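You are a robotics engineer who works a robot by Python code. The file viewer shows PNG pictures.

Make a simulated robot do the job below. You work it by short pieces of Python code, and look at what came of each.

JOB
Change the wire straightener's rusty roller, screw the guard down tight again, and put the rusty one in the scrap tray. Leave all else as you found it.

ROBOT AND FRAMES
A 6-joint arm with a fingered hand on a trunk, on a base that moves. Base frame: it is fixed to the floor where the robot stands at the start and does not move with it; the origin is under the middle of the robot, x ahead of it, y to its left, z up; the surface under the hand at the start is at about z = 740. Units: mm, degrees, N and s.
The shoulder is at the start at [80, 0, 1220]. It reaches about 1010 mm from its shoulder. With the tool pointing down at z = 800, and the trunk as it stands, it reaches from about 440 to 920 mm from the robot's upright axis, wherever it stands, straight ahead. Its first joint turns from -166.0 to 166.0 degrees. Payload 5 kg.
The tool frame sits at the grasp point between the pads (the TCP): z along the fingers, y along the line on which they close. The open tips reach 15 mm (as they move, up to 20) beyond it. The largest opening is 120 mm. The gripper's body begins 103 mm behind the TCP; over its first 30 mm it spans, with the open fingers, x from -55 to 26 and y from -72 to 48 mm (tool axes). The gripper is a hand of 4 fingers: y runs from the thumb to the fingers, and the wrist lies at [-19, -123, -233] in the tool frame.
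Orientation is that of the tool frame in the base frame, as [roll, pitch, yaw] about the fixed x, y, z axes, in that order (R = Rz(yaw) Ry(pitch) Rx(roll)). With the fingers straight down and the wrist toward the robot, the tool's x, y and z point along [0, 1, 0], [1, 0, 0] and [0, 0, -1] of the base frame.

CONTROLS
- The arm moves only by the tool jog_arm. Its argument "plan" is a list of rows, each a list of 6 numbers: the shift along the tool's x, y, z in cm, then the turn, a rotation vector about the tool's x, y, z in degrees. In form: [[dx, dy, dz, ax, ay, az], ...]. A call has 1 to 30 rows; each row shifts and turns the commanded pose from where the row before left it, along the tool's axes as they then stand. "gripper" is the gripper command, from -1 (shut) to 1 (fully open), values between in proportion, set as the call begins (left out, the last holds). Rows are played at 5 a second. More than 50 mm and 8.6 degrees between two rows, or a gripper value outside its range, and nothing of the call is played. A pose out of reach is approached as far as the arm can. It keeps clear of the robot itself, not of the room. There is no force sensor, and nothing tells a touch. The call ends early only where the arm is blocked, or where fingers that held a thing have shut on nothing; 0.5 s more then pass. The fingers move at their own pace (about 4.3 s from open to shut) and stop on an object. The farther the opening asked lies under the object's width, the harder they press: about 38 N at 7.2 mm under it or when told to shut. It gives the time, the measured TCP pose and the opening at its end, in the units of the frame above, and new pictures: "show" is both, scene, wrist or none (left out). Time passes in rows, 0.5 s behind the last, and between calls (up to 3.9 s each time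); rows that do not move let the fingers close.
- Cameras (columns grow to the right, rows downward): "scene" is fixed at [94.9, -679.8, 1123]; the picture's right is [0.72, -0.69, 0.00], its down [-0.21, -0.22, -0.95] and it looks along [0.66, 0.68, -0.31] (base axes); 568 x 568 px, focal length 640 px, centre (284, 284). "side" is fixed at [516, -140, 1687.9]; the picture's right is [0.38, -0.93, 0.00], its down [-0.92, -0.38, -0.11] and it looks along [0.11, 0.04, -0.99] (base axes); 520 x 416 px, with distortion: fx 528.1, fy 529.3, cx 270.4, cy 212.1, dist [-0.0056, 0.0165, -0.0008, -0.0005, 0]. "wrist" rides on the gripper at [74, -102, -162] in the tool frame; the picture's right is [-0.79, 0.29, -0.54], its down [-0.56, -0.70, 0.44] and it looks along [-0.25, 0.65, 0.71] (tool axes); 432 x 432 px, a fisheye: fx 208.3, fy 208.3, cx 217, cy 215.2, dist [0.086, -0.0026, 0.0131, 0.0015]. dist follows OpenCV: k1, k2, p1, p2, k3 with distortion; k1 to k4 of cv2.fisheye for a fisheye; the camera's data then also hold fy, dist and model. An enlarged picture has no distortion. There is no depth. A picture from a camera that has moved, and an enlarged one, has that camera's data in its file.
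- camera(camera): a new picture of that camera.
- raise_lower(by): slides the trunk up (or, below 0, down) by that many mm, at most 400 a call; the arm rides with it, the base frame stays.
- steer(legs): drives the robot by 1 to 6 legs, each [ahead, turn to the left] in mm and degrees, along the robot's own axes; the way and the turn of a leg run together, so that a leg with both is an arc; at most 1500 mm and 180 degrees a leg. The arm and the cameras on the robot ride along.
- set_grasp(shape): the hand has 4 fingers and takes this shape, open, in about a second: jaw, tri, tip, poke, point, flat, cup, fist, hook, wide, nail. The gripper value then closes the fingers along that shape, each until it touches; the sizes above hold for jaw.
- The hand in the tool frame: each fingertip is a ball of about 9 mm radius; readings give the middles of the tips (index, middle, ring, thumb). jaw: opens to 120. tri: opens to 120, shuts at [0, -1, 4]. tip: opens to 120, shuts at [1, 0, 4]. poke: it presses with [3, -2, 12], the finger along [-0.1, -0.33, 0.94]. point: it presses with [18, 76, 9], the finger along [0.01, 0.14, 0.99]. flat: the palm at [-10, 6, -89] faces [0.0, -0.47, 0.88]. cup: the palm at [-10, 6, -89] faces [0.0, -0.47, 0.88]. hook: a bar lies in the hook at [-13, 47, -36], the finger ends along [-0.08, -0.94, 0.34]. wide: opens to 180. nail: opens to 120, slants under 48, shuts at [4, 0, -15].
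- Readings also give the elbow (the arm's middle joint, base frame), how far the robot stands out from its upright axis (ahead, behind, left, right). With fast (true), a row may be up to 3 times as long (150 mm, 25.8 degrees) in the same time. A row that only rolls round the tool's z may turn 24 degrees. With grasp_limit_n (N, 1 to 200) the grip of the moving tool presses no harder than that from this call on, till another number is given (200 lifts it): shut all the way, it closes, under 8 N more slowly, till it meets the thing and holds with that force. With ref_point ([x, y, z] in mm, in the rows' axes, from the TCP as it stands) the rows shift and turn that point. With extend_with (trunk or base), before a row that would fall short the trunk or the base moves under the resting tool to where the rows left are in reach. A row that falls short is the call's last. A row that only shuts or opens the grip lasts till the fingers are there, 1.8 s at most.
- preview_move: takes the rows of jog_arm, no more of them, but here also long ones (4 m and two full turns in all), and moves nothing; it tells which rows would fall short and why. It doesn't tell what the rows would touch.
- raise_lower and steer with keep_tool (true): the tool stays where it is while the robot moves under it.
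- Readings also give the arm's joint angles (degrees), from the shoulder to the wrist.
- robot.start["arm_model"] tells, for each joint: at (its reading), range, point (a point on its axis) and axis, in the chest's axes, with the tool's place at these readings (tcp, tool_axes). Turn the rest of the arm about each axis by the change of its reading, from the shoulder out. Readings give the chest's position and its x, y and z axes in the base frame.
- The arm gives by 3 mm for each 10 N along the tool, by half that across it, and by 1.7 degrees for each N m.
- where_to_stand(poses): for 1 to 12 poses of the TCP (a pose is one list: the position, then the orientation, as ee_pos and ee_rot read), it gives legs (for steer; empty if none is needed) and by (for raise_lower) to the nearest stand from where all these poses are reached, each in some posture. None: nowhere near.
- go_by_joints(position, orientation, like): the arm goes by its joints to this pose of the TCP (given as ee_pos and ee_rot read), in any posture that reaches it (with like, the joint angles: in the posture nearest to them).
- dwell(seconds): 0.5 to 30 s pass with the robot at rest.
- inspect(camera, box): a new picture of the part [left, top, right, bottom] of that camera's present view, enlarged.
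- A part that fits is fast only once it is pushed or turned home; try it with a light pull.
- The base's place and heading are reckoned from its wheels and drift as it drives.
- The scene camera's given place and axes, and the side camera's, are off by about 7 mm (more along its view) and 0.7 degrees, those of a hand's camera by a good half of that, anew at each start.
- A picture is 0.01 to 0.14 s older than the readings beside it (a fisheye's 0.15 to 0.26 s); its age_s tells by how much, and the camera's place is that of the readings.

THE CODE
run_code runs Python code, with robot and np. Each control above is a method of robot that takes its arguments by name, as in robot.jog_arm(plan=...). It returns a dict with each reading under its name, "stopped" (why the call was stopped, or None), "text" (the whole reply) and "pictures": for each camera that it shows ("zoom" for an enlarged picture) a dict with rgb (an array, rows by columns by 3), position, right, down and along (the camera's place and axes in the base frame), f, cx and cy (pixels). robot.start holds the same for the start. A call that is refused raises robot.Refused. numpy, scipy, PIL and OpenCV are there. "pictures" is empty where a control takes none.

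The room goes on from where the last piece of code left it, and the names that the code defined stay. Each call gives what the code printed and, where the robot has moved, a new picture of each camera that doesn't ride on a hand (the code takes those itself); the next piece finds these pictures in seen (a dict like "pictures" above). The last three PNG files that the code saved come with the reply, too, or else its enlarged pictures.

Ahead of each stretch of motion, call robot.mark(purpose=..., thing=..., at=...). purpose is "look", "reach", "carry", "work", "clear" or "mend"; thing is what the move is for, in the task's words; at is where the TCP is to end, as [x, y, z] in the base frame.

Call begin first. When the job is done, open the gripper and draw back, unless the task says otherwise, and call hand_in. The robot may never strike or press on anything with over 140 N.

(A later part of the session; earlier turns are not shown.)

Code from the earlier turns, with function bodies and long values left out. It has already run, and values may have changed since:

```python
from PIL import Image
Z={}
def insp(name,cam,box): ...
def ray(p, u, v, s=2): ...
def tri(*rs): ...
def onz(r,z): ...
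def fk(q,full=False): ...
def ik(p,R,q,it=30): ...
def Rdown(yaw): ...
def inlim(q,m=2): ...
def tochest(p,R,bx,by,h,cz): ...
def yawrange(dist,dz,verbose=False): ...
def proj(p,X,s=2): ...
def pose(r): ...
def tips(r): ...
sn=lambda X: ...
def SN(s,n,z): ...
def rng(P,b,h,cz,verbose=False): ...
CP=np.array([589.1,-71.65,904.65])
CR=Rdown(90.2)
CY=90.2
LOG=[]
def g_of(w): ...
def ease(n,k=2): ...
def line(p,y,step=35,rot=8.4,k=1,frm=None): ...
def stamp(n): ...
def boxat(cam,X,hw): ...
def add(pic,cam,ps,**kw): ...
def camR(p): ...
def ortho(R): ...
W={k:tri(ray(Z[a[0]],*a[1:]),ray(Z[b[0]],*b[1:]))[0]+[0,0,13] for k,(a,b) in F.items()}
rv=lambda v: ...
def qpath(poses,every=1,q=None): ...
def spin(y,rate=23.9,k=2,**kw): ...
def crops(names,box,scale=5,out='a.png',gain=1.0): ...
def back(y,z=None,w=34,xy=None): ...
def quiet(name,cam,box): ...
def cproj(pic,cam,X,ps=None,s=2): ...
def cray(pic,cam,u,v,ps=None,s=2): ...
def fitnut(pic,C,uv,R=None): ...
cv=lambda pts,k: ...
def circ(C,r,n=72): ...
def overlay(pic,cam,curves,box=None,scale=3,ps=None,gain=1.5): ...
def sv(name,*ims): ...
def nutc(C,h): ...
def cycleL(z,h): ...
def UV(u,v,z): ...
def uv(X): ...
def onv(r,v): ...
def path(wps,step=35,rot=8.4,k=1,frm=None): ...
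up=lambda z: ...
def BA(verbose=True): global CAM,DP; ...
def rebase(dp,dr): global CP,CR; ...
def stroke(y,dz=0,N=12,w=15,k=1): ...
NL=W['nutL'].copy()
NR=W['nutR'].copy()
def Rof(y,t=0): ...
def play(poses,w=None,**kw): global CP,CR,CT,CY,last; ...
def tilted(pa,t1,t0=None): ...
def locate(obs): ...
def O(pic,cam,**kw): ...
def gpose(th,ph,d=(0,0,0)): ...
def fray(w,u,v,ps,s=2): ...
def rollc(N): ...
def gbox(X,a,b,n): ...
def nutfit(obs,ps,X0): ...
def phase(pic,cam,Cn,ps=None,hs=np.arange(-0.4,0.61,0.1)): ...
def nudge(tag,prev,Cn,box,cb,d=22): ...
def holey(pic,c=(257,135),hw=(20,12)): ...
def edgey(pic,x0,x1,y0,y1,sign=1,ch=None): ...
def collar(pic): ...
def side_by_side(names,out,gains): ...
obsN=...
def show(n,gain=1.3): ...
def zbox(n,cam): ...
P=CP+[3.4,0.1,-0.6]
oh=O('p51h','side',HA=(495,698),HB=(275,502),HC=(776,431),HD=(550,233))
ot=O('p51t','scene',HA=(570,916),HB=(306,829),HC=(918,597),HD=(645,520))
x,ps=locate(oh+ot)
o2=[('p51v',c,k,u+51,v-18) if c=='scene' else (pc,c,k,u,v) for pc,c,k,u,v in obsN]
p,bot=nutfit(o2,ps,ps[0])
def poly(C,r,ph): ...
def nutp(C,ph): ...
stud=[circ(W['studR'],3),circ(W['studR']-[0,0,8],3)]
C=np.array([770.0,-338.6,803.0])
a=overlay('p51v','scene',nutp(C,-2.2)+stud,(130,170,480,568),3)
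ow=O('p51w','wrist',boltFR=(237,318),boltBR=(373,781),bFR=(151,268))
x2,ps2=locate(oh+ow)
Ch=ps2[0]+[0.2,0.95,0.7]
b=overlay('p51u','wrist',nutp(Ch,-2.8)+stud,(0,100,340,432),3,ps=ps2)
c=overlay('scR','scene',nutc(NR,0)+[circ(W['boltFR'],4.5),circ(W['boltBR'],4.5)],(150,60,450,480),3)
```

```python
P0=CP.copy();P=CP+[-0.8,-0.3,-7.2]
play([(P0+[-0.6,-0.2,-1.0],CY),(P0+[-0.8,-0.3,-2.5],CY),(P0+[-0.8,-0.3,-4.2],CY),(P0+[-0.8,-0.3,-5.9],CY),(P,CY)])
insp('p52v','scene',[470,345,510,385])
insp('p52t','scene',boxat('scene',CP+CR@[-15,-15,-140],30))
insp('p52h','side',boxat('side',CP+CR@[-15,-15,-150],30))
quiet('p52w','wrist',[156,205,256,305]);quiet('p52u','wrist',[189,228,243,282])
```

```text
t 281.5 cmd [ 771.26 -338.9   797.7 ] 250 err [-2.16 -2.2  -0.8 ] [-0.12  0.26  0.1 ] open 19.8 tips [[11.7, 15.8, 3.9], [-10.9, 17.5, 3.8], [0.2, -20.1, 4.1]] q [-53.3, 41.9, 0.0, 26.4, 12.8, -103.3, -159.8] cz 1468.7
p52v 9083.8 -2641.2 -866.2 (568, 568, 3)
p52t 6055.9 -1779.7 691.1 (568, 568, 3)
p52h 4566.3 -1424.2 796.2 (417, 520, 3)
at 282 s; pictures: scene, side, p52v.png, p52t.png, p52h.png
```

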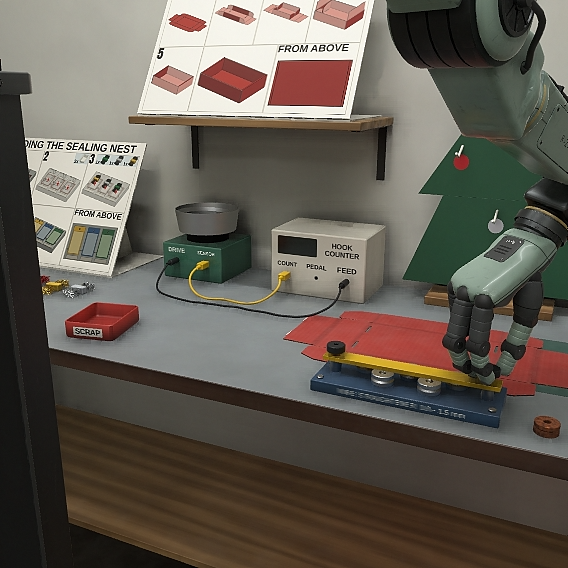

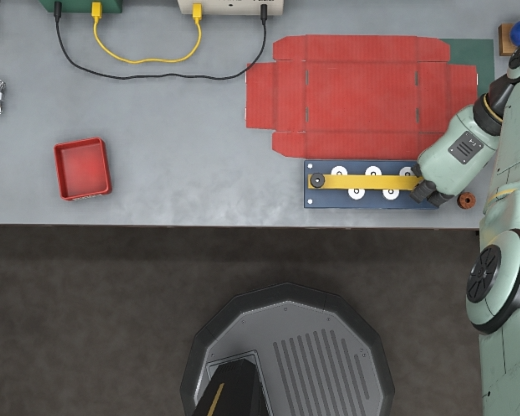

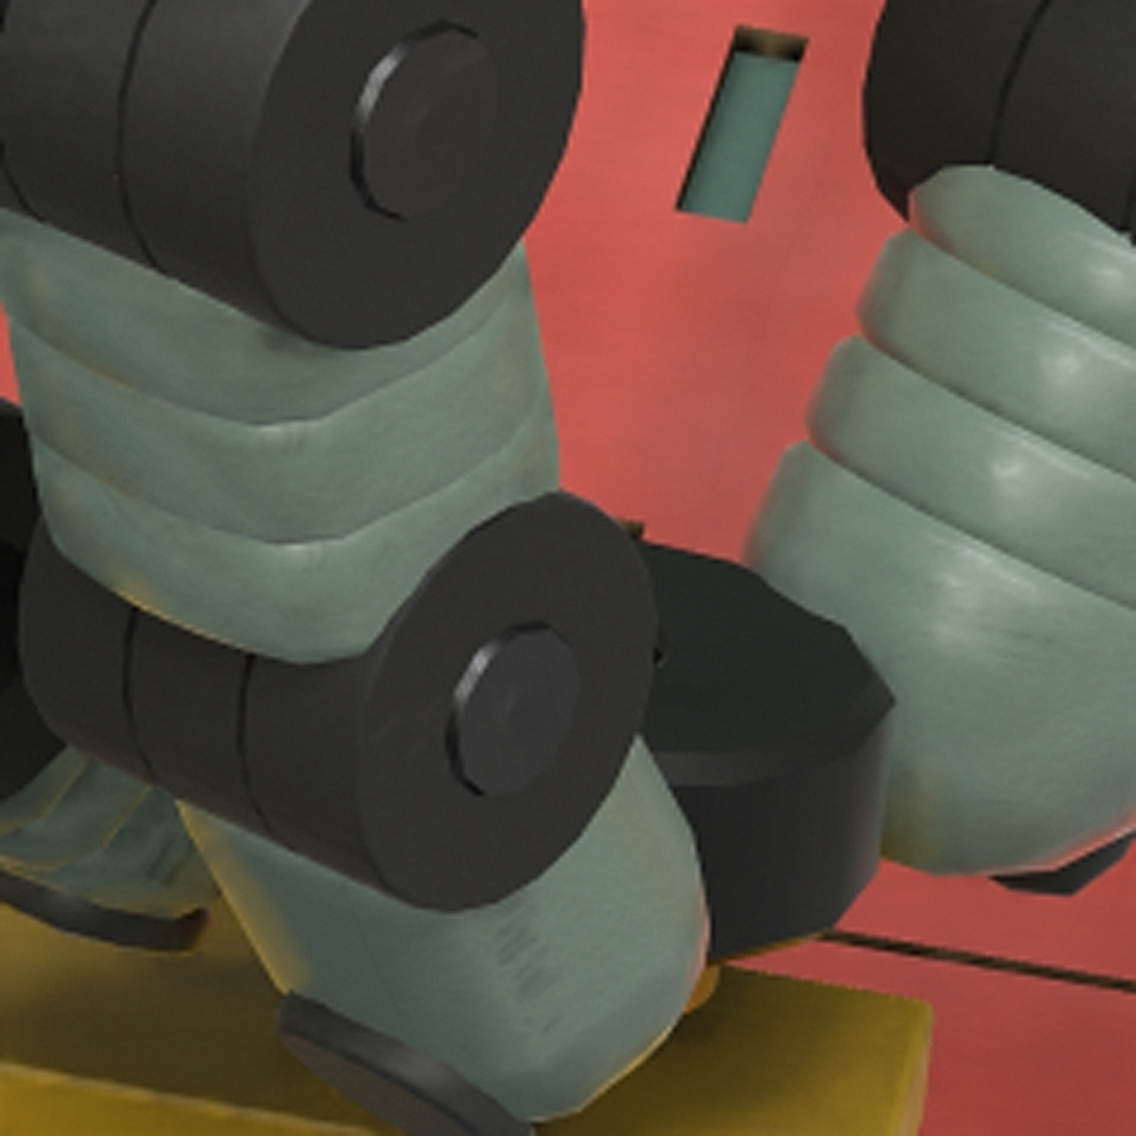

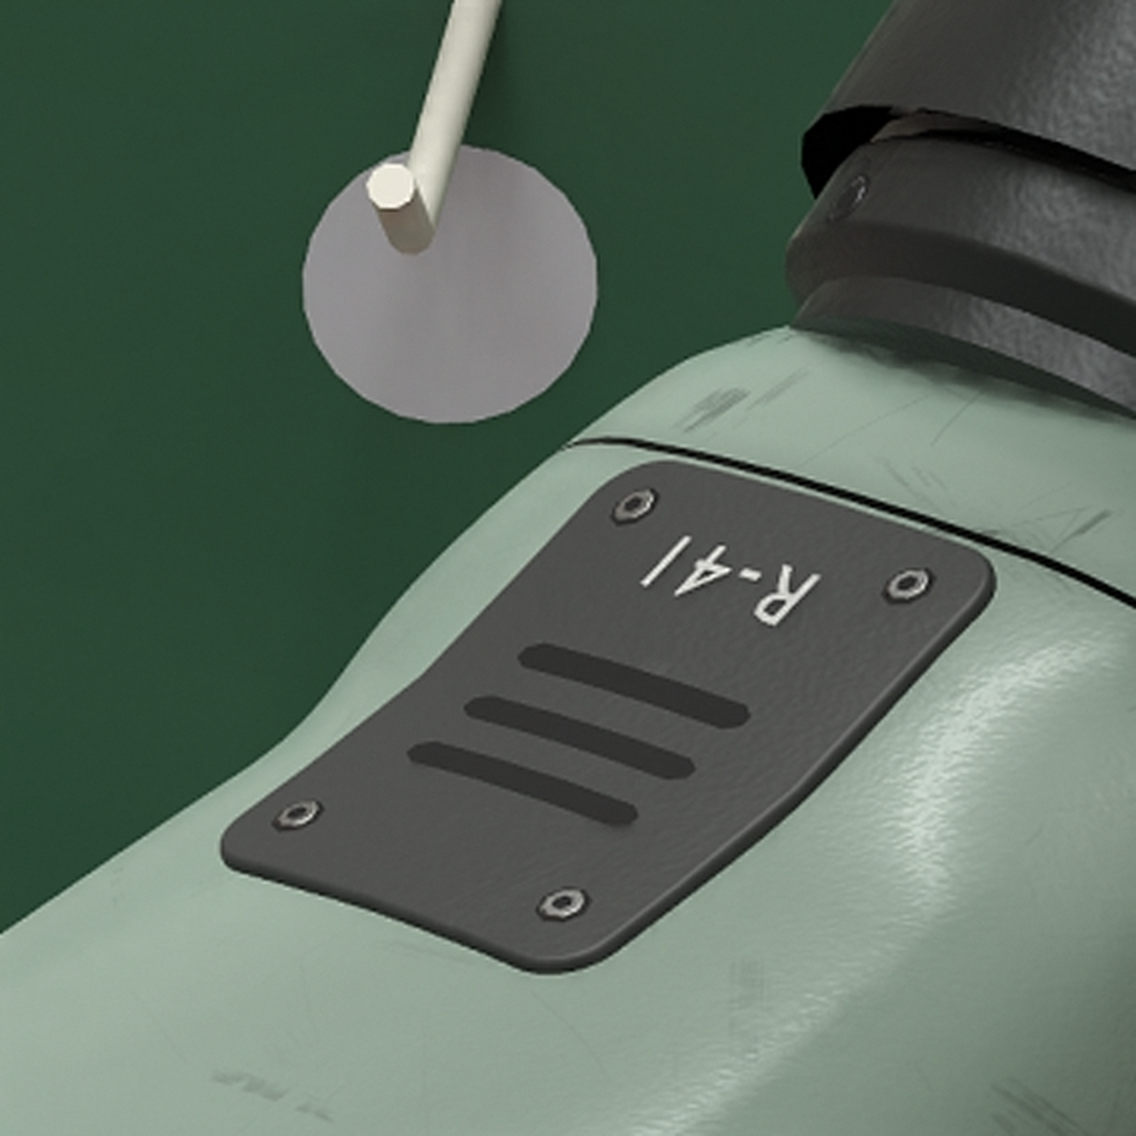

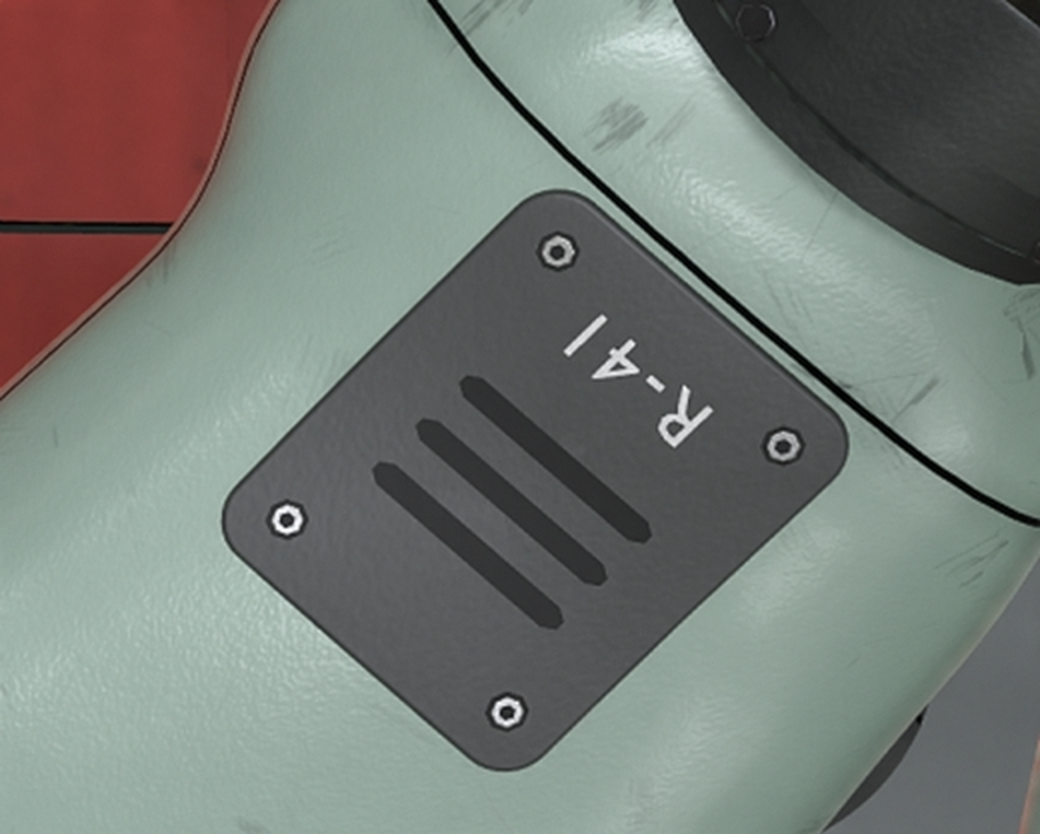

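```python
oh=O('p52h','side',HA=(507,711),HB=(287,520),HC=(783,446),HD=(558,251));ot=O('p52t','scene',HA=(562,903),HB=(297,813),HC=(908,584),HD=(634,504))
x,ps=locate(oh+ot)
o2=[('p52v',c,k,u+36,v+131) if c=='scene' else (pc,c,k,u,v) for pc,c,k,u,v in obsN]
p,bot=nutfit(o2,ps,ps[0]);print(p[:3]-NR,ps[0]-NR)
for l in LOG:
    if np.linalg.norm(l[0][:2]-NR[:2])<6 or np.linalg.norm(l[0][:2]-NL[:2])<6: print(l[4]['time_s'],l[0],l[1],l[2],l[3],l[4]['opening'])
```

```text
HA 0.08   HB 0.02   HC 0.05   HD 0.03   HA 0.09   HB 0.08   HC 0.06   HD 0.08
offset [-2.22 -1.72 -0.81 -0.11  0.2   0.1 ] reading [-2.16 -2.2  -0.8  -0.12  0.26  0.1 ]
fit [ 768.95 -339.01  796.99   -0.94   -0.13   -1.86] res [0.41 0.51 0.48 0.5  0.53 0.37 0.19 0.35 0.15 0.15 0.18 0.51 0.19 0.29 0.17 0.24]
[ 0.29 -0.31  3.51] [ 0.38 -1.92  3.41]
25.4 [ 692.92 -153.78  797.  ] -34.0 [0.28 0.08 1.7 ] [ 0.19  0.11 -0.1 ] 44.6
26.1 [ 692.36 -154.47  794.8 ] -34.0 [ 0.14 -0.03  0.4 ] [ 0.28  0.05 -0.  ] 34.8
27.8 [ 692.36 -154.47  794.8 ] -34.0 [-2.16 -0.63 -0.7 ] [0.17 0.25 0.  ] 13.5
32.5 [ 692.36 -154.47  794.8 ] 278.0 [1.24 5.57 1.2 ] [0.59 0.09 0.4 ] 3.0
34.2 [ 692.36 -154.47  794.8 ] 278.0 [0.04 1.07 0.5 ] [0.3  0.04 0.1 ] 39.3
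39.4 [ 692.59 -154.25  794.3 ] -34.0 [0.31 0.05 1.  ] [-0.17 -0.25 -0.2 ] 34.0
45.0 [ 692.59 -154.25  796.8 ] 278 [ 0.01 -0.35 -1.6 ] [0.45 0.37 0.1 ] 16.4
50.7 [ 692.59 -154.25  795.2 ] -34.0 [-0.19  1.05  1.  ] [-0.06 -0.44 -0.1 ] 35.6
56.6 [ 692.59 -154.25  798.  ] 278 [-0.09  0.15 -1.  ] [0.38 0.16 0.2 ] 18.8
62.3 [ 692.59 -154.25  796.  ] -34.0 [ 0.11 -1.15  2.9 ] [-0.   -0.36  0.2 ] 34.8
68.2 [ 692.59 -154.25  798.8 ] 278 [0.01 0.35 0.1 ] [ 0.4   0.06 -0.  ] 16.5
74.1 [ 692.59 -154.25  796.6 ] -34.0 [-1.09  1.15  1.8 ] [ 0.14 -0.33  0.1 ] 33.7
79.8 [ 692.59 -154.25  799.4 ] 278 [1.21 0.55 0.1 ] [ 0.16 -0.38  0.4 ] 16.2
90.3 [ 769.51 -339.23  816.  ] 45.0 [ 1.49 -1.67 -0.8 ] [0.57 0.   0.3 ] 44.7
92.3 [ 768.99 -338.69  794.  ] -62.0 [-0.59  1.09 -0.1 ] [-0.72  0.07 -0.3 ] 32.5
92.9 [ 768.99 -338.69  794.  ] -62.0 [-0.69  1.39  0.2 ] [-0.14  0.04  0.2 ] 17.7
97.6 [ 768.99 -338.69  794.  ] 250.0 [1.41 0.79 1.1 ] [ 0.18 -0.38  0.4 ] 15.8
103.5 [ 768.66 -339.2   794.35] -62.0 [0.34 0.7  1.85] [-0.22 -0.01  0.2 ] 35.1
109.0 [ 768.66 -339.2   794.35] 250.0 [0.74 1.4  1.95] [ 0.73 -0.05  0.4 ] 19.6
114.8 [ 768.66 -339.2   795.21] -62.0 [-1.16  2.7   3.09] [-0.49 -0.15  0.5 ] 35.0
120.4 [ 768.66 -339.2   795.21] 250.0 [2.54 1.8  1.79] [ 0.34 -0.23  0.3 ] 21.0
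126.3 [ 768.66 -339.2   796.07] -62.0 [0.34 0.4  2.93] [-0.22 -0.01  0.6 ] 32.7
131.8 [ 768.66 -339.2   796.07] 250.0 [ 1.84 -0.1   2.13] [ 0.24 -0.51  0.6 ] 18.6
137.5 [ 768.66 -339.2   796.93] -62.0 [-0.16  0.2   1.47] [-0.18 -0.09  0.7 ] 34.4
143.2 [ 768.66 -339.2   799.73] 250 [1.24 1.3  1.57] [ 0.28 -0.1   0.6 ] 17.6
159.8 [ 767.14 -333.93  792.5 ] 112.27644455367826 [0.66 2.23 0.4 ] [0.02 0.22 0.32] 35.8
160.6 [ 767.14 -333.93  778.5 ] 112.27644455367826 [ 0.06 -0.57 -2.7 ] [-0.08  0.18  0.32] 35.8
162.1 [ 767.14 -333.93  778.5 ] 112.27644455367826 [-0.04 -0.57 -2.5 ] [-0.08  0.18  0.32] 20.4
200.0 [ 766.49 -333.4   792.98] 112.27644455367826 [ 1.21  1.9  -1.48] [0.02 0.22 0.21] 7.4
201.3 [ 766.49 -333.4   792.98] 112.27644455367826 [ 1.41  1.9  -1.48] [ 0.   -0.    0.22] 16.2
202.8 [ 765.65 -335.05  778.83] 112.27644455367826 [-0.35  0.85  0.17] [ 0.04 -0.09  0.22] 16.3
204.6 [ 765.66 -335.07  806.7 ] 112.27644455367826 [-0.76 -1.43 -1.5 ] [-0.11  0.28  0.22] 36.8
213.5 [ 692.85 -153.64  805.5 ] 276 [-0.05 -0.86  0.2 ] [ 0.01 -0.1  -0.1 ] 18.7
214.9 [ 693.45 -152.44  797.8 ] 276 [-1.95 -1.96  2.1 ] [ 0.02 -0.2  -0.1 ] 18.7
219.6 [ 693.45 -153.04  796.4 ] -34.0 [-1.55 -0.36  1.9 ] [-0.06 -0.08 -0.1 ] 19.9
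225.3 [ 693.55 -153.24  795.85] 278.0 [-0.75 -0.76  1.95] [0.27 0.24 0.  ] 35.3
230.9 [ 693.55 -153.24  795.85] -34.0 [-0.55  0.24  1.75] [-0.42 -0.44 -0.1 ] 20.9
236.6 [ 693.55 -153.24  794.98] 278.0 [-1.35 -1.26  1.42] [ 0.26  0.34 -0.3 ] 32.0
242.0 [ 693.55 -153.24  794.98] -34.0 [-0.15 -0.56  1.92] [-0.03 -0.58 -0.4 ] 20.7
247.7 [ 692.85 -153.64  794.2 ] 278.0 [-1.55  0.64  1.2 ] [ 0.16  0.32 -0.3 ] 34.8
253.4 [ 692.85 -153.64  794.2 ] -34.0 [-0.55  0.44 -0.3 ] [-0.75 -0.21 -0.6 ] 18.7
258.3 [ 692.85 -153.64  794.  ] 278.0 [-1.25 -0.56  0.7 ] [ 0.48  0.17 -0.4 ] 35.9
259.6 [ 692.85 -153.64  794.  ] 278.0 [-0.05 -0.76  0.8 ] [ 0.09  0.11 -0.5 ] 17.9
262.7 [ 692.85 -153.64  794.  ] 95.0 [-2.35  0.04 -0.2 ] [ 0.32 -0.17 -0.5 ] 17.9
263.8 [ 692.85 -153.64  794.  ] 73 [-2.45  2.14 -0.7 ] [-0.18 -0.26 -0.6 ] 17.8
264.8 [ 692.85 -153.64  794.  ] 51 [-0.85  2.44 -0.6 ] [ 0.06 -0.56 -0.4 ] 17.8
266.0 [ 692.85 -153.64  794.  ] 27 [ 0.05  1.44 -0.1 ] [-0.04 -0.58 -0.2 ] 17.8
267.0 [ 692.85 -153.64  794.  ] 7 [ 0.65  1.54 -1.4 ] [ 0.02 -0.2  -0.1 ] 17.8
268.0 [ 692.85 -153.64  794.  ] -13 [ 1.75  0.54 -1.3 ] [-0.04 -0.19  0.1 ] 17.9
270.7 [ 692.85 -153.64  816.  ] 73 [ 1.55 -1.56  0.6 ] [-0.19  0.06 -0.2 ] 36.4
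279.5 [ 768.66 -338.7   805.5 ] 250 [-2.96 -0.3  -1.2 ] [ 0.01  0.32 -0.3 ] 19.5
280.2 [ 772.06 -338.6   804.9 ] 250 [-0.66 -0.2  -1.4 ] [-0.06  0.13 -0.3 ] 19.5
281.5 [ 771.26 -338.9   797.7 ] 250 [-2.16 -2.2  -0.8 ] [-0.12  0.26  0.1 ] 19.8
at 282 s; pictures: none, as the robot has not moved
```

```python
robot.mark(purpose='work',thing='right thumb nut of the guard',at=[768.7,-338.7,794.0])
P=np.array([770.2,-338.3,796.8])
play([(P,CY-7)]+line(P,-62,rot=23.9,k=1,frm=(P,CY-7)))
insp('p53s','scene',[450,350,530,430])
print(phase('p53s','scene',NR,hs=np.arange(2.0,4.6,0.15)))
Image.fromarray(overlay('p53s','scene',nutc(NR,3.0),(165,20,405,260),4)).save('o1.png')
insp('p53u','wrist',[189,228,243,282])
```

```text
t 286.2 cmd [ 770.2 -338.3  796.8] -62.0 err [-0.3 -2.5 -0.4] [-0.45 -0.01  0.1 ] open 18.6 tips [[11.3, 15.0, 4.7], [-11.1, 17.4, 4.4], [-0.9, -19.6, 2.8]] q [-63.2, 37.3, 0.0, 35.2, -11.0, -108.1, 163.2] cz 1468.7
p53s 4541.9 -1178.6 -468.6 (568, 568, 3)
phase 25 h 2.45 dx -0.2
p53u 1604.7 223.6 -99.2 (432, 432, 3)
at 286 s; pictures: scene, side, p53s.png, o1.png, p53u.png
```

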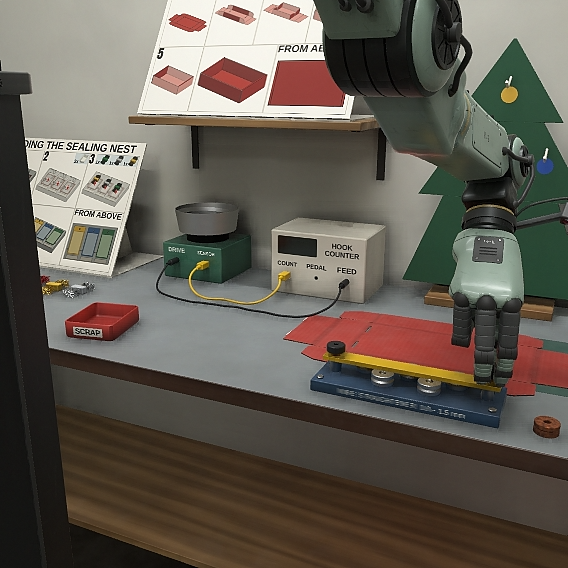

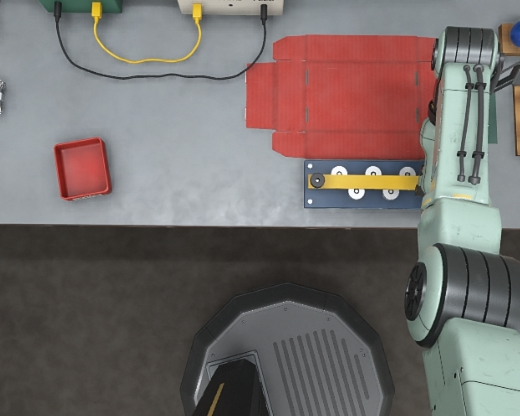

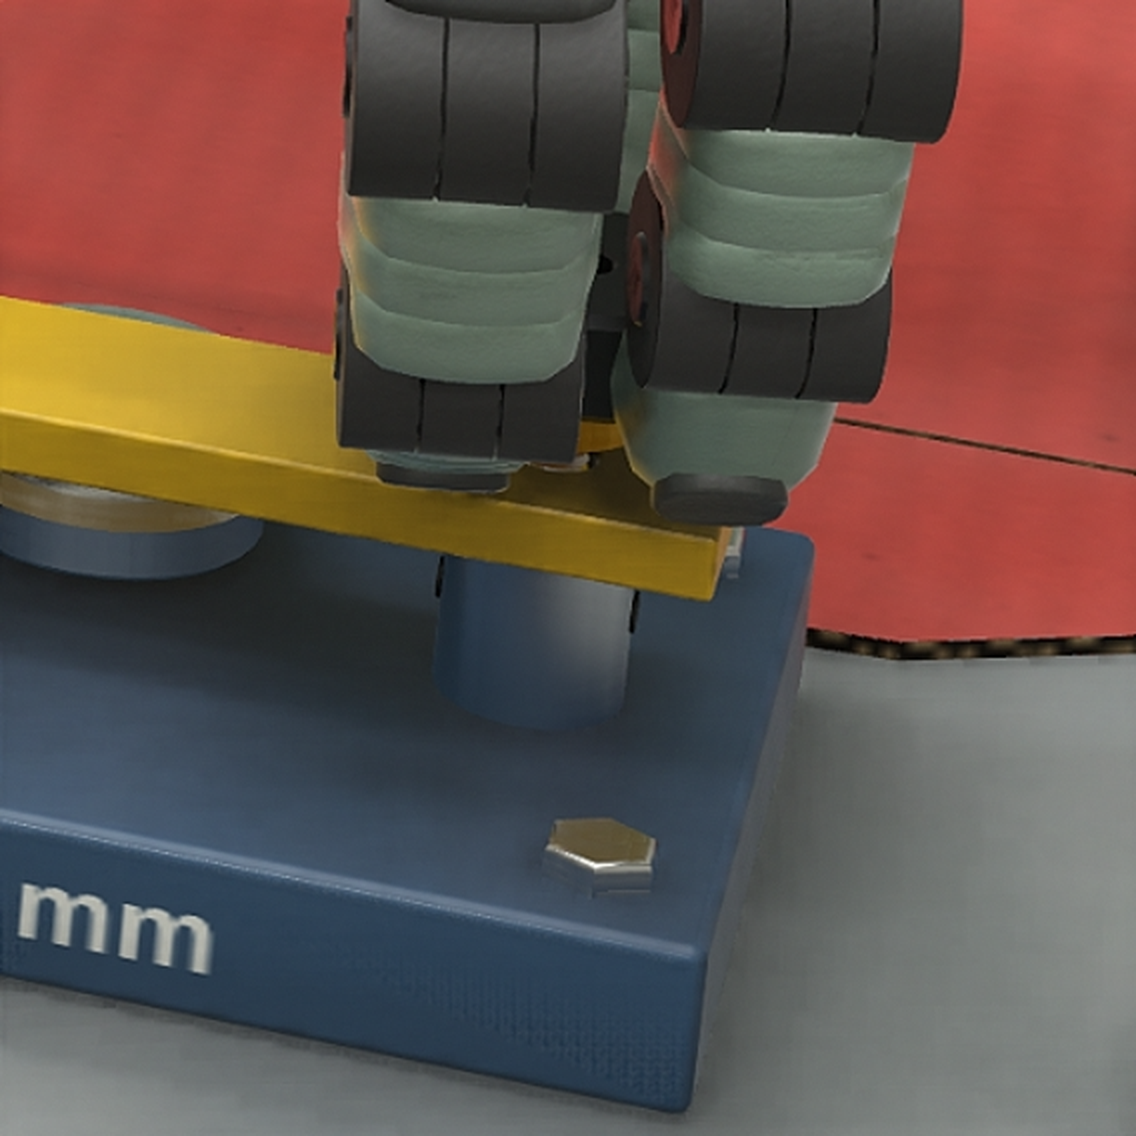

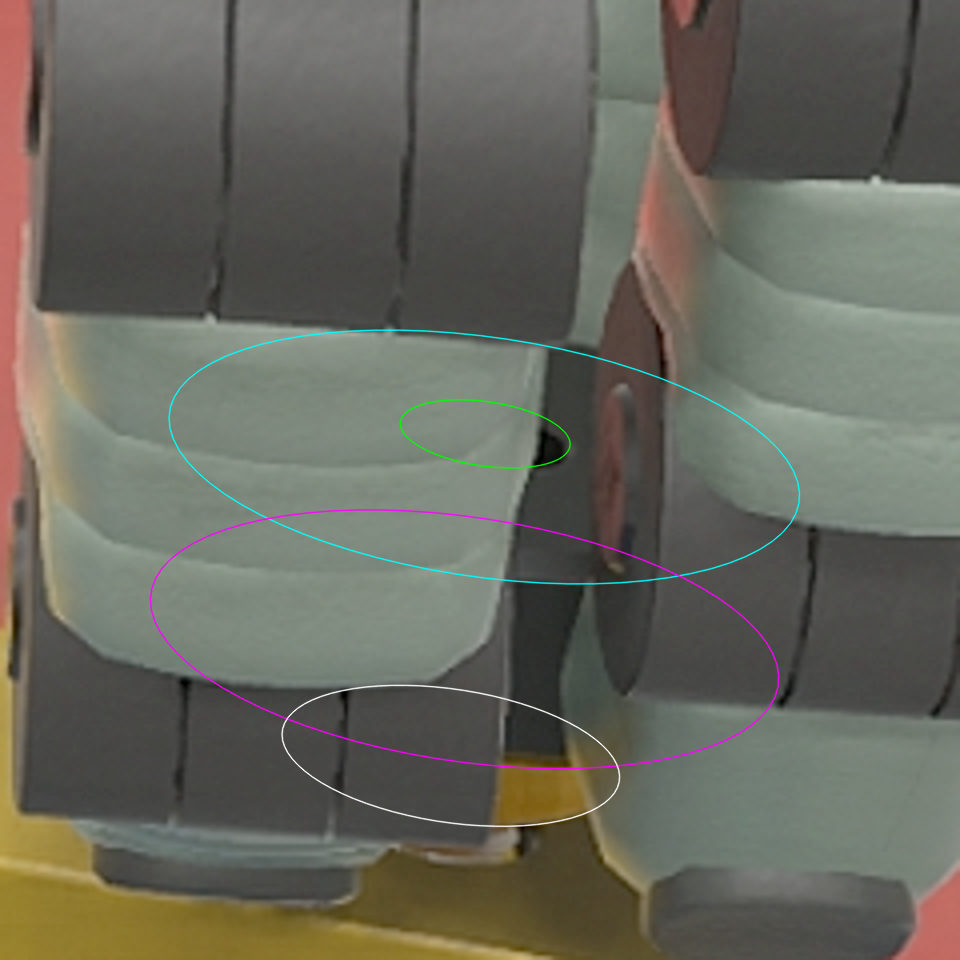

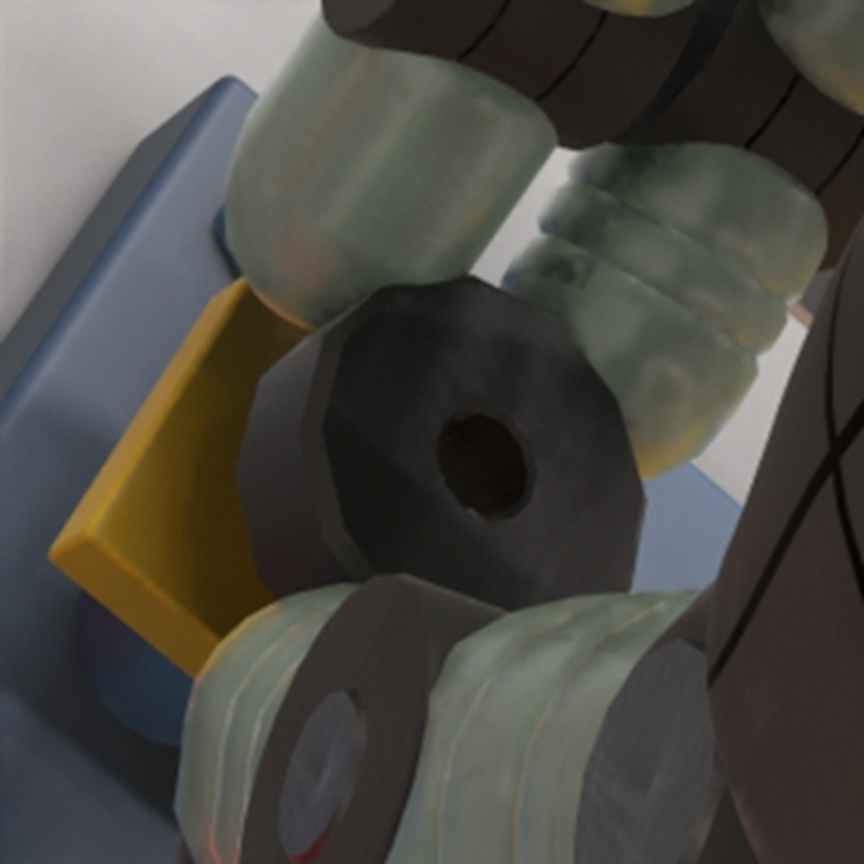

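```python
back(250,796.2,xy=(769.9,-337.7))
quiet('p54a','scene',[450,350,530,430]);quiet('p54wa','wrist',[189,228,243,282])
stroke(-62,0,N=12,w=15)
quiet('p54b','scene',[450,350,530,430]);quiet('p54wb','wrist',[189,228,243,282])
Image.fromarray(np.hstack([overlay('p54a','scene',nutc(NR,3.1),(185,60,385,260),3),overlay('p54b','scene',nutc(NR,2.25),(185,60,385,260),3)])).save('o1.png')
Image.fromarray(np.hstack([Z['p54wa']['rgb'],Z['p54wb']['rgb']])).save('o2.png')
```

```text
t 291.9 cmd [ 769.9 -337.7  796.2] 250.0 err [-2.1 -1.8 -2.3] [ 0.19 -0.07  0.2 ] open 36.7 tips [[11.3, 26.1, 3.9], [-11.3, 25.5, 5.9], [0.2, -27.9, 3.3]] q [-53.2, 41.6, 0.0, 26.7, 13.1, -103.1, -160.1] cz 1468.8
t 297.4 cmd [ 769.9 -337.7  796.2] -62.0 err [-0.4 -0.1 -2.9] [-0.72  0.07 -0.4 ] open 20.4 tips [[12.1, 15.8, 3.6], [-10.7, 16.9, 4.7], [-0.6, -20.0, 3.1]] q [-63.2, 37.6, 0.0, 34.2, -10.8, -107.6, 163.8] cz 1468.8
at 297 s; pictures: scene, side, o1.png, o2.png
```

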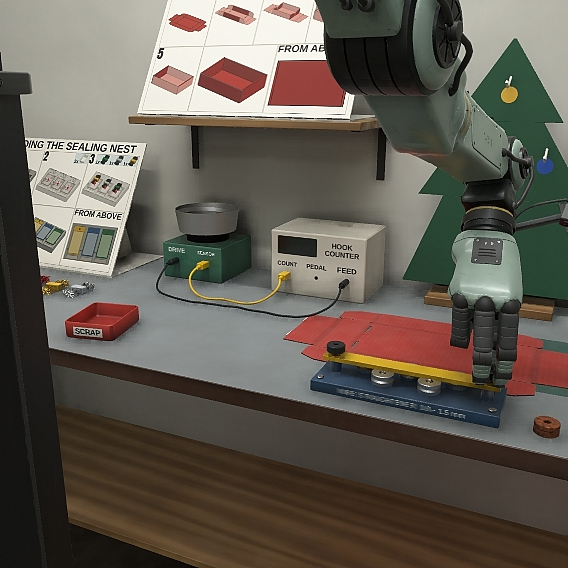

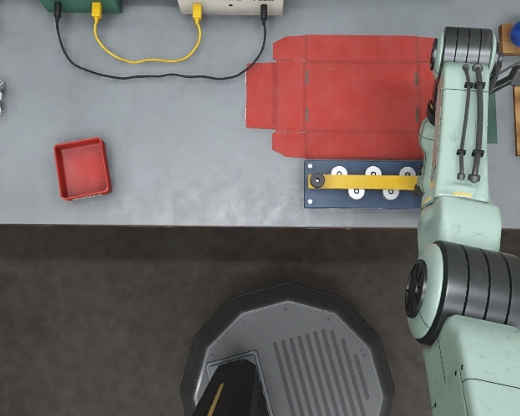

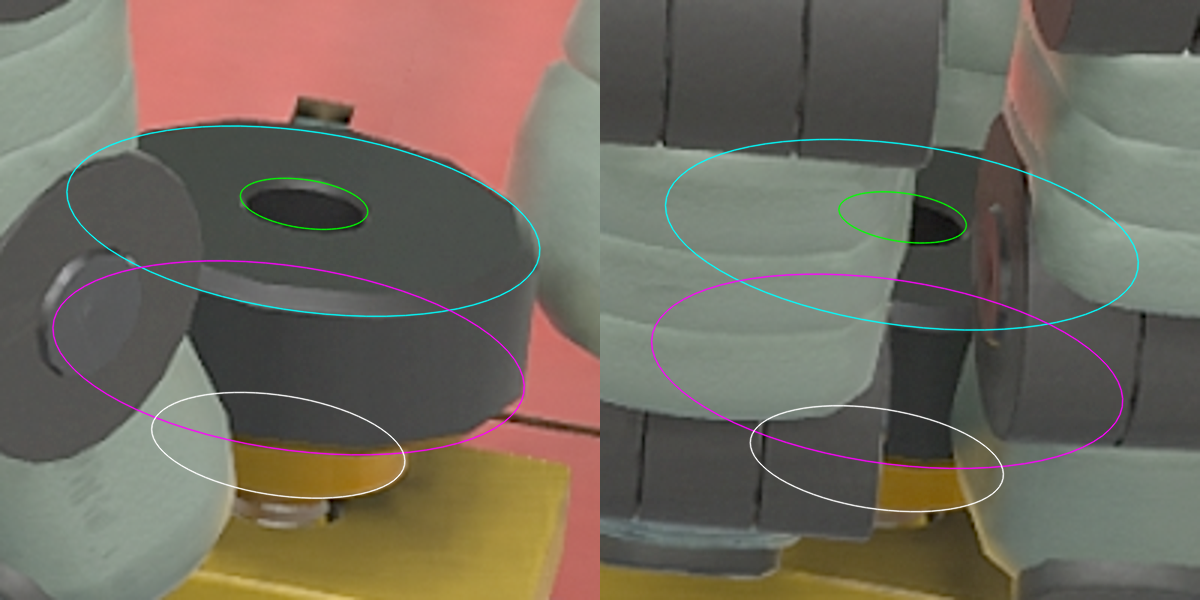

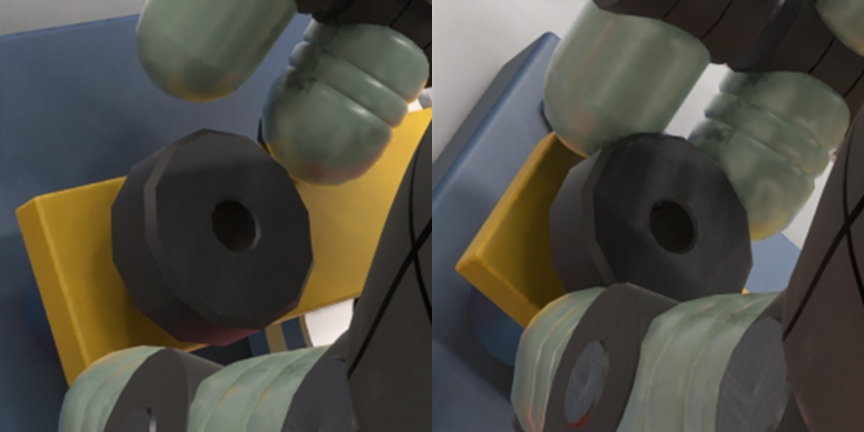

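```python
ims=[];iw=[];zc=797.2
for i,h in enumerate((2.25,1.38)):
    r1=back(250,zc,xy=(769.9,-337.7))
    quiet('p55a%d'%i,'scene',[450,350,530,430]);quiet('p55wa%d'%i,'wrist',[189,228,243,282])
    r2=stroke(-62,0,N=12,w=15)
    quiet('p55b%d'%i,'scene',[450,350,530,430]);quiet('p55wb%d'%i,'wrist',[189,228,243,282])
    ims.append(np.hstack([overlay('p55a%d'%i,'scene',nutc(NR,h),(185,80,385,260),3),overlay('p55b%d'%i,'scene',nutc(NR,h-0.87),(185,80,385,260),3)]))
    iw.append(np.hstack([Z['p55wa%d'%i]['rgb'],Z['p55wb%d'%i]['rgb']]))
    ez=(r1['ee_pos'][2]+r2['ee_pos'][2])/2-zc
    zc=float(np.clip(794.5-(0.6*ez+0.4*-2.2),795,797.5))
Image.fromarray(np.vstack(ims)).save('o1.png');Image.fromarray(np.vstack(iw)).save('o2.png')
```

```text
t 303.2 cmd [ 769.9 -337.7  797.2] 250.0 err [-1.4 -1.7 -1.2] [0.03 0.09 0.2 ] open 34.6 tips [[12.2, 25.9, 3.7], [-10.5, 26.1, 4.1], [0.0, -27.5, 3.9]] q [-53.4, 41.5, 0.0, 27.0, 13.0, -103.3, -159.9] cz 1468.5
t 308.5 cmd [ 769.9 -337.7  797.2] -62.0 err [ 1.  -1.4 -2.1] [-0.94  0.07 -0.2 ] open 20.4 tips [[10.6, 15.5, 3.6], [-11.6, 17.8, 3.4], [-0.5, -19.8, 3.5]] q [-63.4, 37.3, 0.0, 34.9, -11.1, -108.0, 163.8] cz 1469.1
t 314.2 cmd [ 769.9  -337.7   796.37] 250.0 err [-1.   -0.6  -0.97] [ 0.03  0.09 -0.1 ] open 34.7 tips [[11.3, 25.8, 4.7], [-10.9, 25.4, 5.6], [-0.1, -27.7, 3.1]] q [-53.3, 41.6, 0.0, 26.8, 13.0, -103.2, -159.6] cz 1468.9
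t 319.6 cmd [ 769.9  -337.7   796.37] -62.0 err [ 0.   -2.1  -2.17] [-0.53 -0.28 -0.2 ] open 19.9 tips [[10.8, 15.6, 4.5], [-11.4, 18.1, 3.9], [-1.0, -19.4, 3.1]] q [-63.1, 37.4, 0.0, 34.8, -10.9, -107.7, 163.5] cz 1468.8
at 320 s; pictures: scene, side, o1.png, o2.png
```

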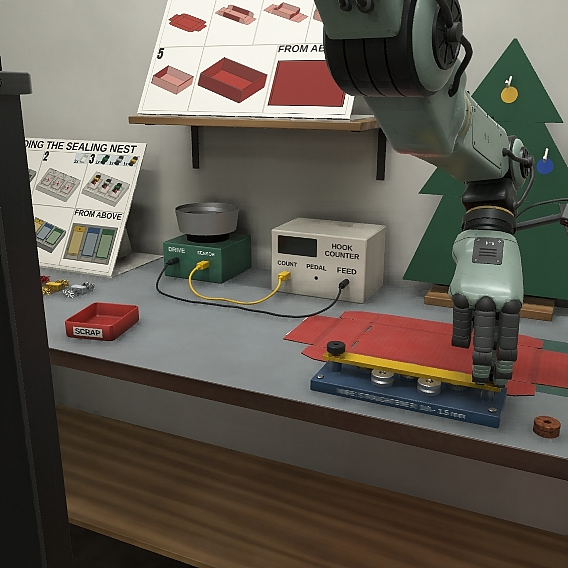

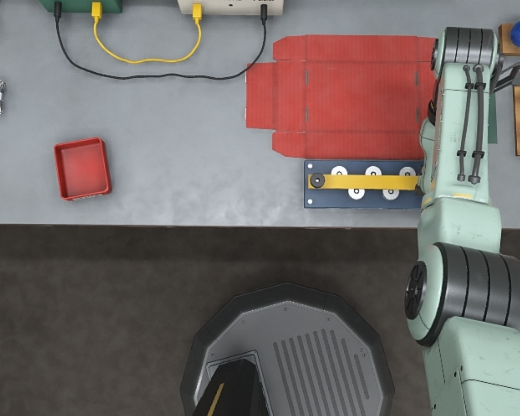

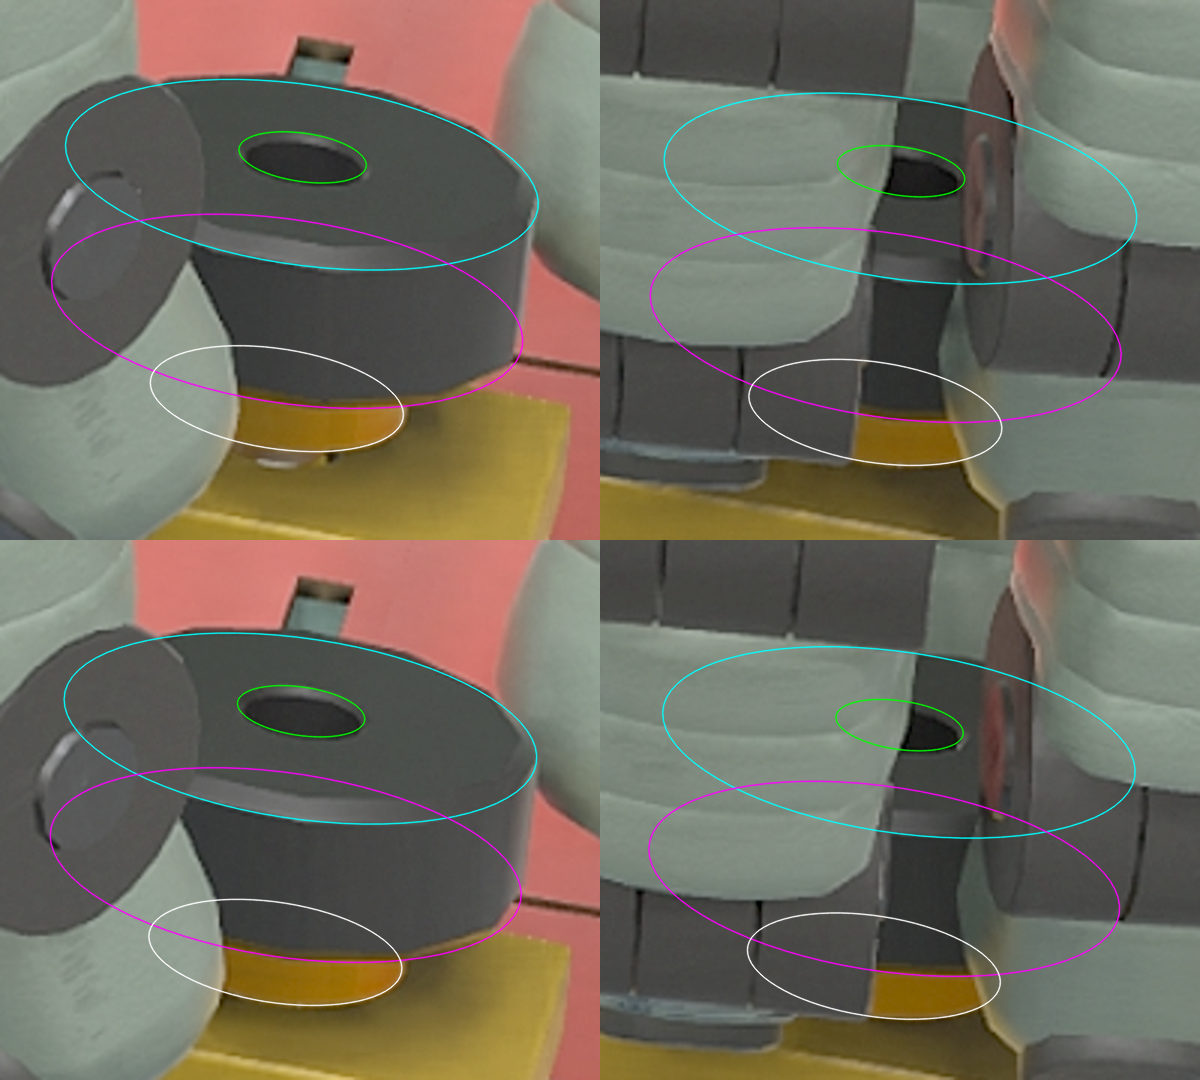

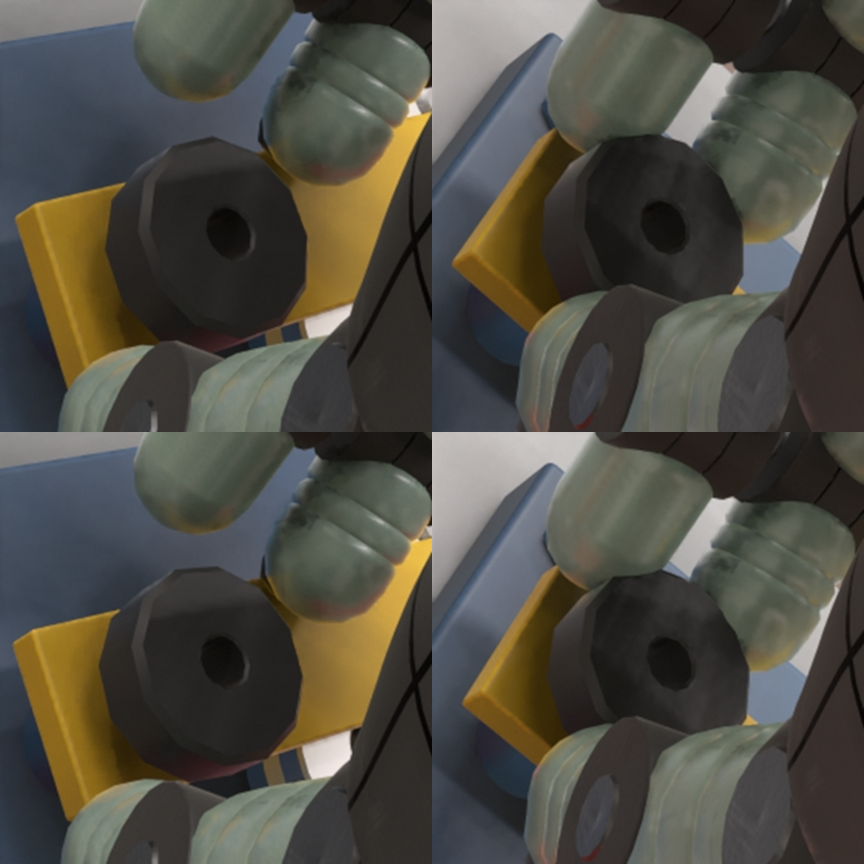

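```python
back(250,795.8,xy=(769.6,-337.4))
quiet('p56a','scene',[450,350,530,430]);quiet('p56wa','wrist',[189,228,243,282])
for n,h in (('p54a',3.1),('p55a0',2.25),('p55a1',1.38),('p56a',0.5),('scR',0)): print(n,phase(n,'scene',NR,hs=h+np.arange(-0.6,0.31,0.05)))
Image.fromarray(np.hstack([overlay('p56a','scene',[],(185,80,385,260),4),overlay('scR','scene',[],(185,80,385,260),4)])).save('o1.png')
```

```text
t 325.4 cmd [ 769.6 -337.4  795.8] 250.0 err [-0.3 -1.2 -0.2] [ 0.09 -0.03 -0.2 ] open 33.6 tips [[10.3, 26.0, 4.7], [-10.8, 25.9, 4.6], [0.2, -28.1, 3.1]] q [-53.3, 41.5, 0.0, 27.0, 13.1, -103.2, -159.6] cz 1468.9
p54a phase 17 h 2.90 dx 0.0
p55a0 phase 9 h 2.05 dx 0.0
p55a1 phase 2 h 1.23 dx 0.0
p56a phase 26 h 0.35 dx 0.0
scR phase 22 h -0.20 dx 0.0
at 325 s; pictures: scene, side, o1.png
```

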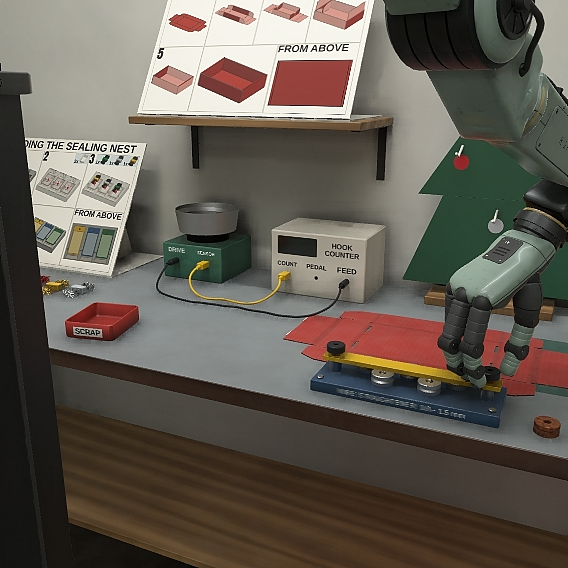

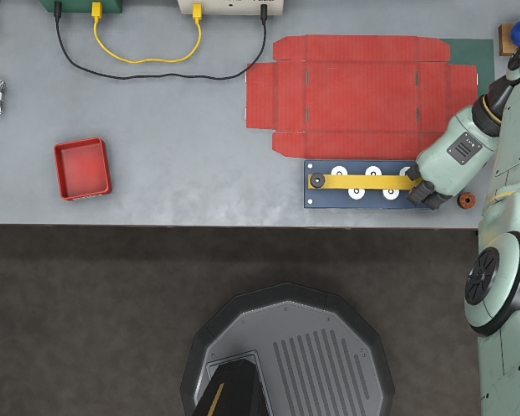

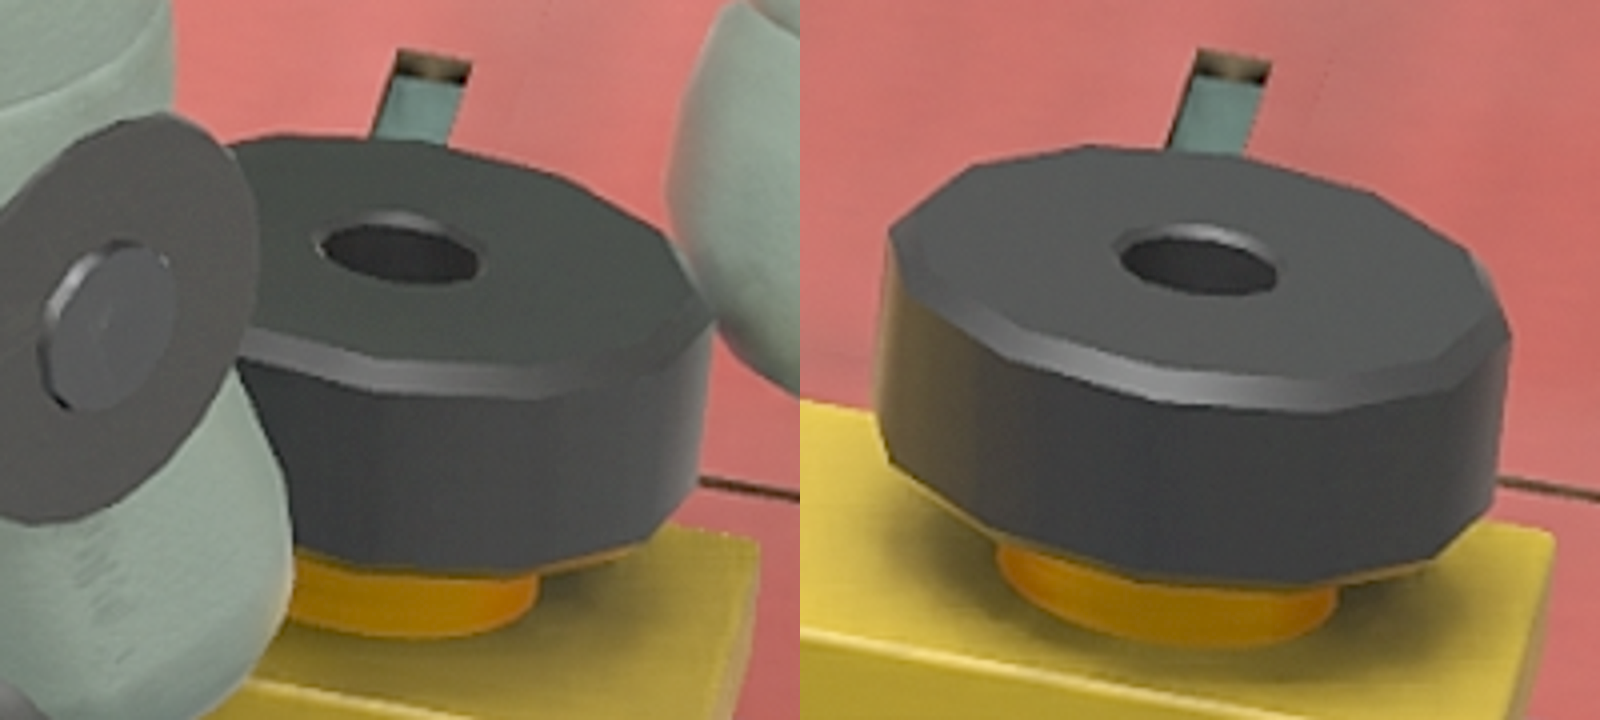

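```python
P=CP+[-0.2,-0.1,-0.4]
play([(CP.copy(),CY)],w=11,grasp_limit_n=38)
quiet('p57u','wrist',[196,234,238,276]);quiet('p57s','scene',[450,350,530,430])
play(line(P,22,rot=23.9,k=3))
quiet('p58u','wrist',[196,234,238,276]);quiet('p58s','scene',[450,350,530,430])
for n in ('p57s','p58s'): print(phase(n,'scene',NR,hs=np.arange(-0.5,0.51,0.05)))
crops(['p57s','p58s'],(185,80,385,260),4,gain=1.6);crops(['p57u','p58u'],(0,0,432,432),2,'b.png',2.0)
```

```text
t 326.7 cmd [ 769.6 -337.4  795.8] 250.0 err [ 0.  -1.7 -1.4] [-0.13 -0.06 -0.3 ] open 15.4 tips [[10.6, 16.4, 3.9], [-13.4, 14.6, 2.3], [-0.6, -18.5, 3.0]] q [-53.4, 41.6, 0.0, 26.8, 13.0, -102.9, -159.4] cz 1468.8
t 330.6 cmd [ 769.4 -337.5  795.4] 22.0 err [-1.  -0.5 -1.1] [-0.06 -0.13 -0.6 ] open 15.3 tips [[12.0, 16.0, 4.9], [-12.6, 15.4, 3.9], [0.5, -18.9, 2.2]] q [-71.5, 8.7, 0.0, 80.3, -37.2, -87.8, 89.1] cz 1469.0
phase 28 h 0.40 dx 0.2
phase 8 h -0.25 dx 0.2
at 331 s; pictures: scene, side, a.png, b.png
```

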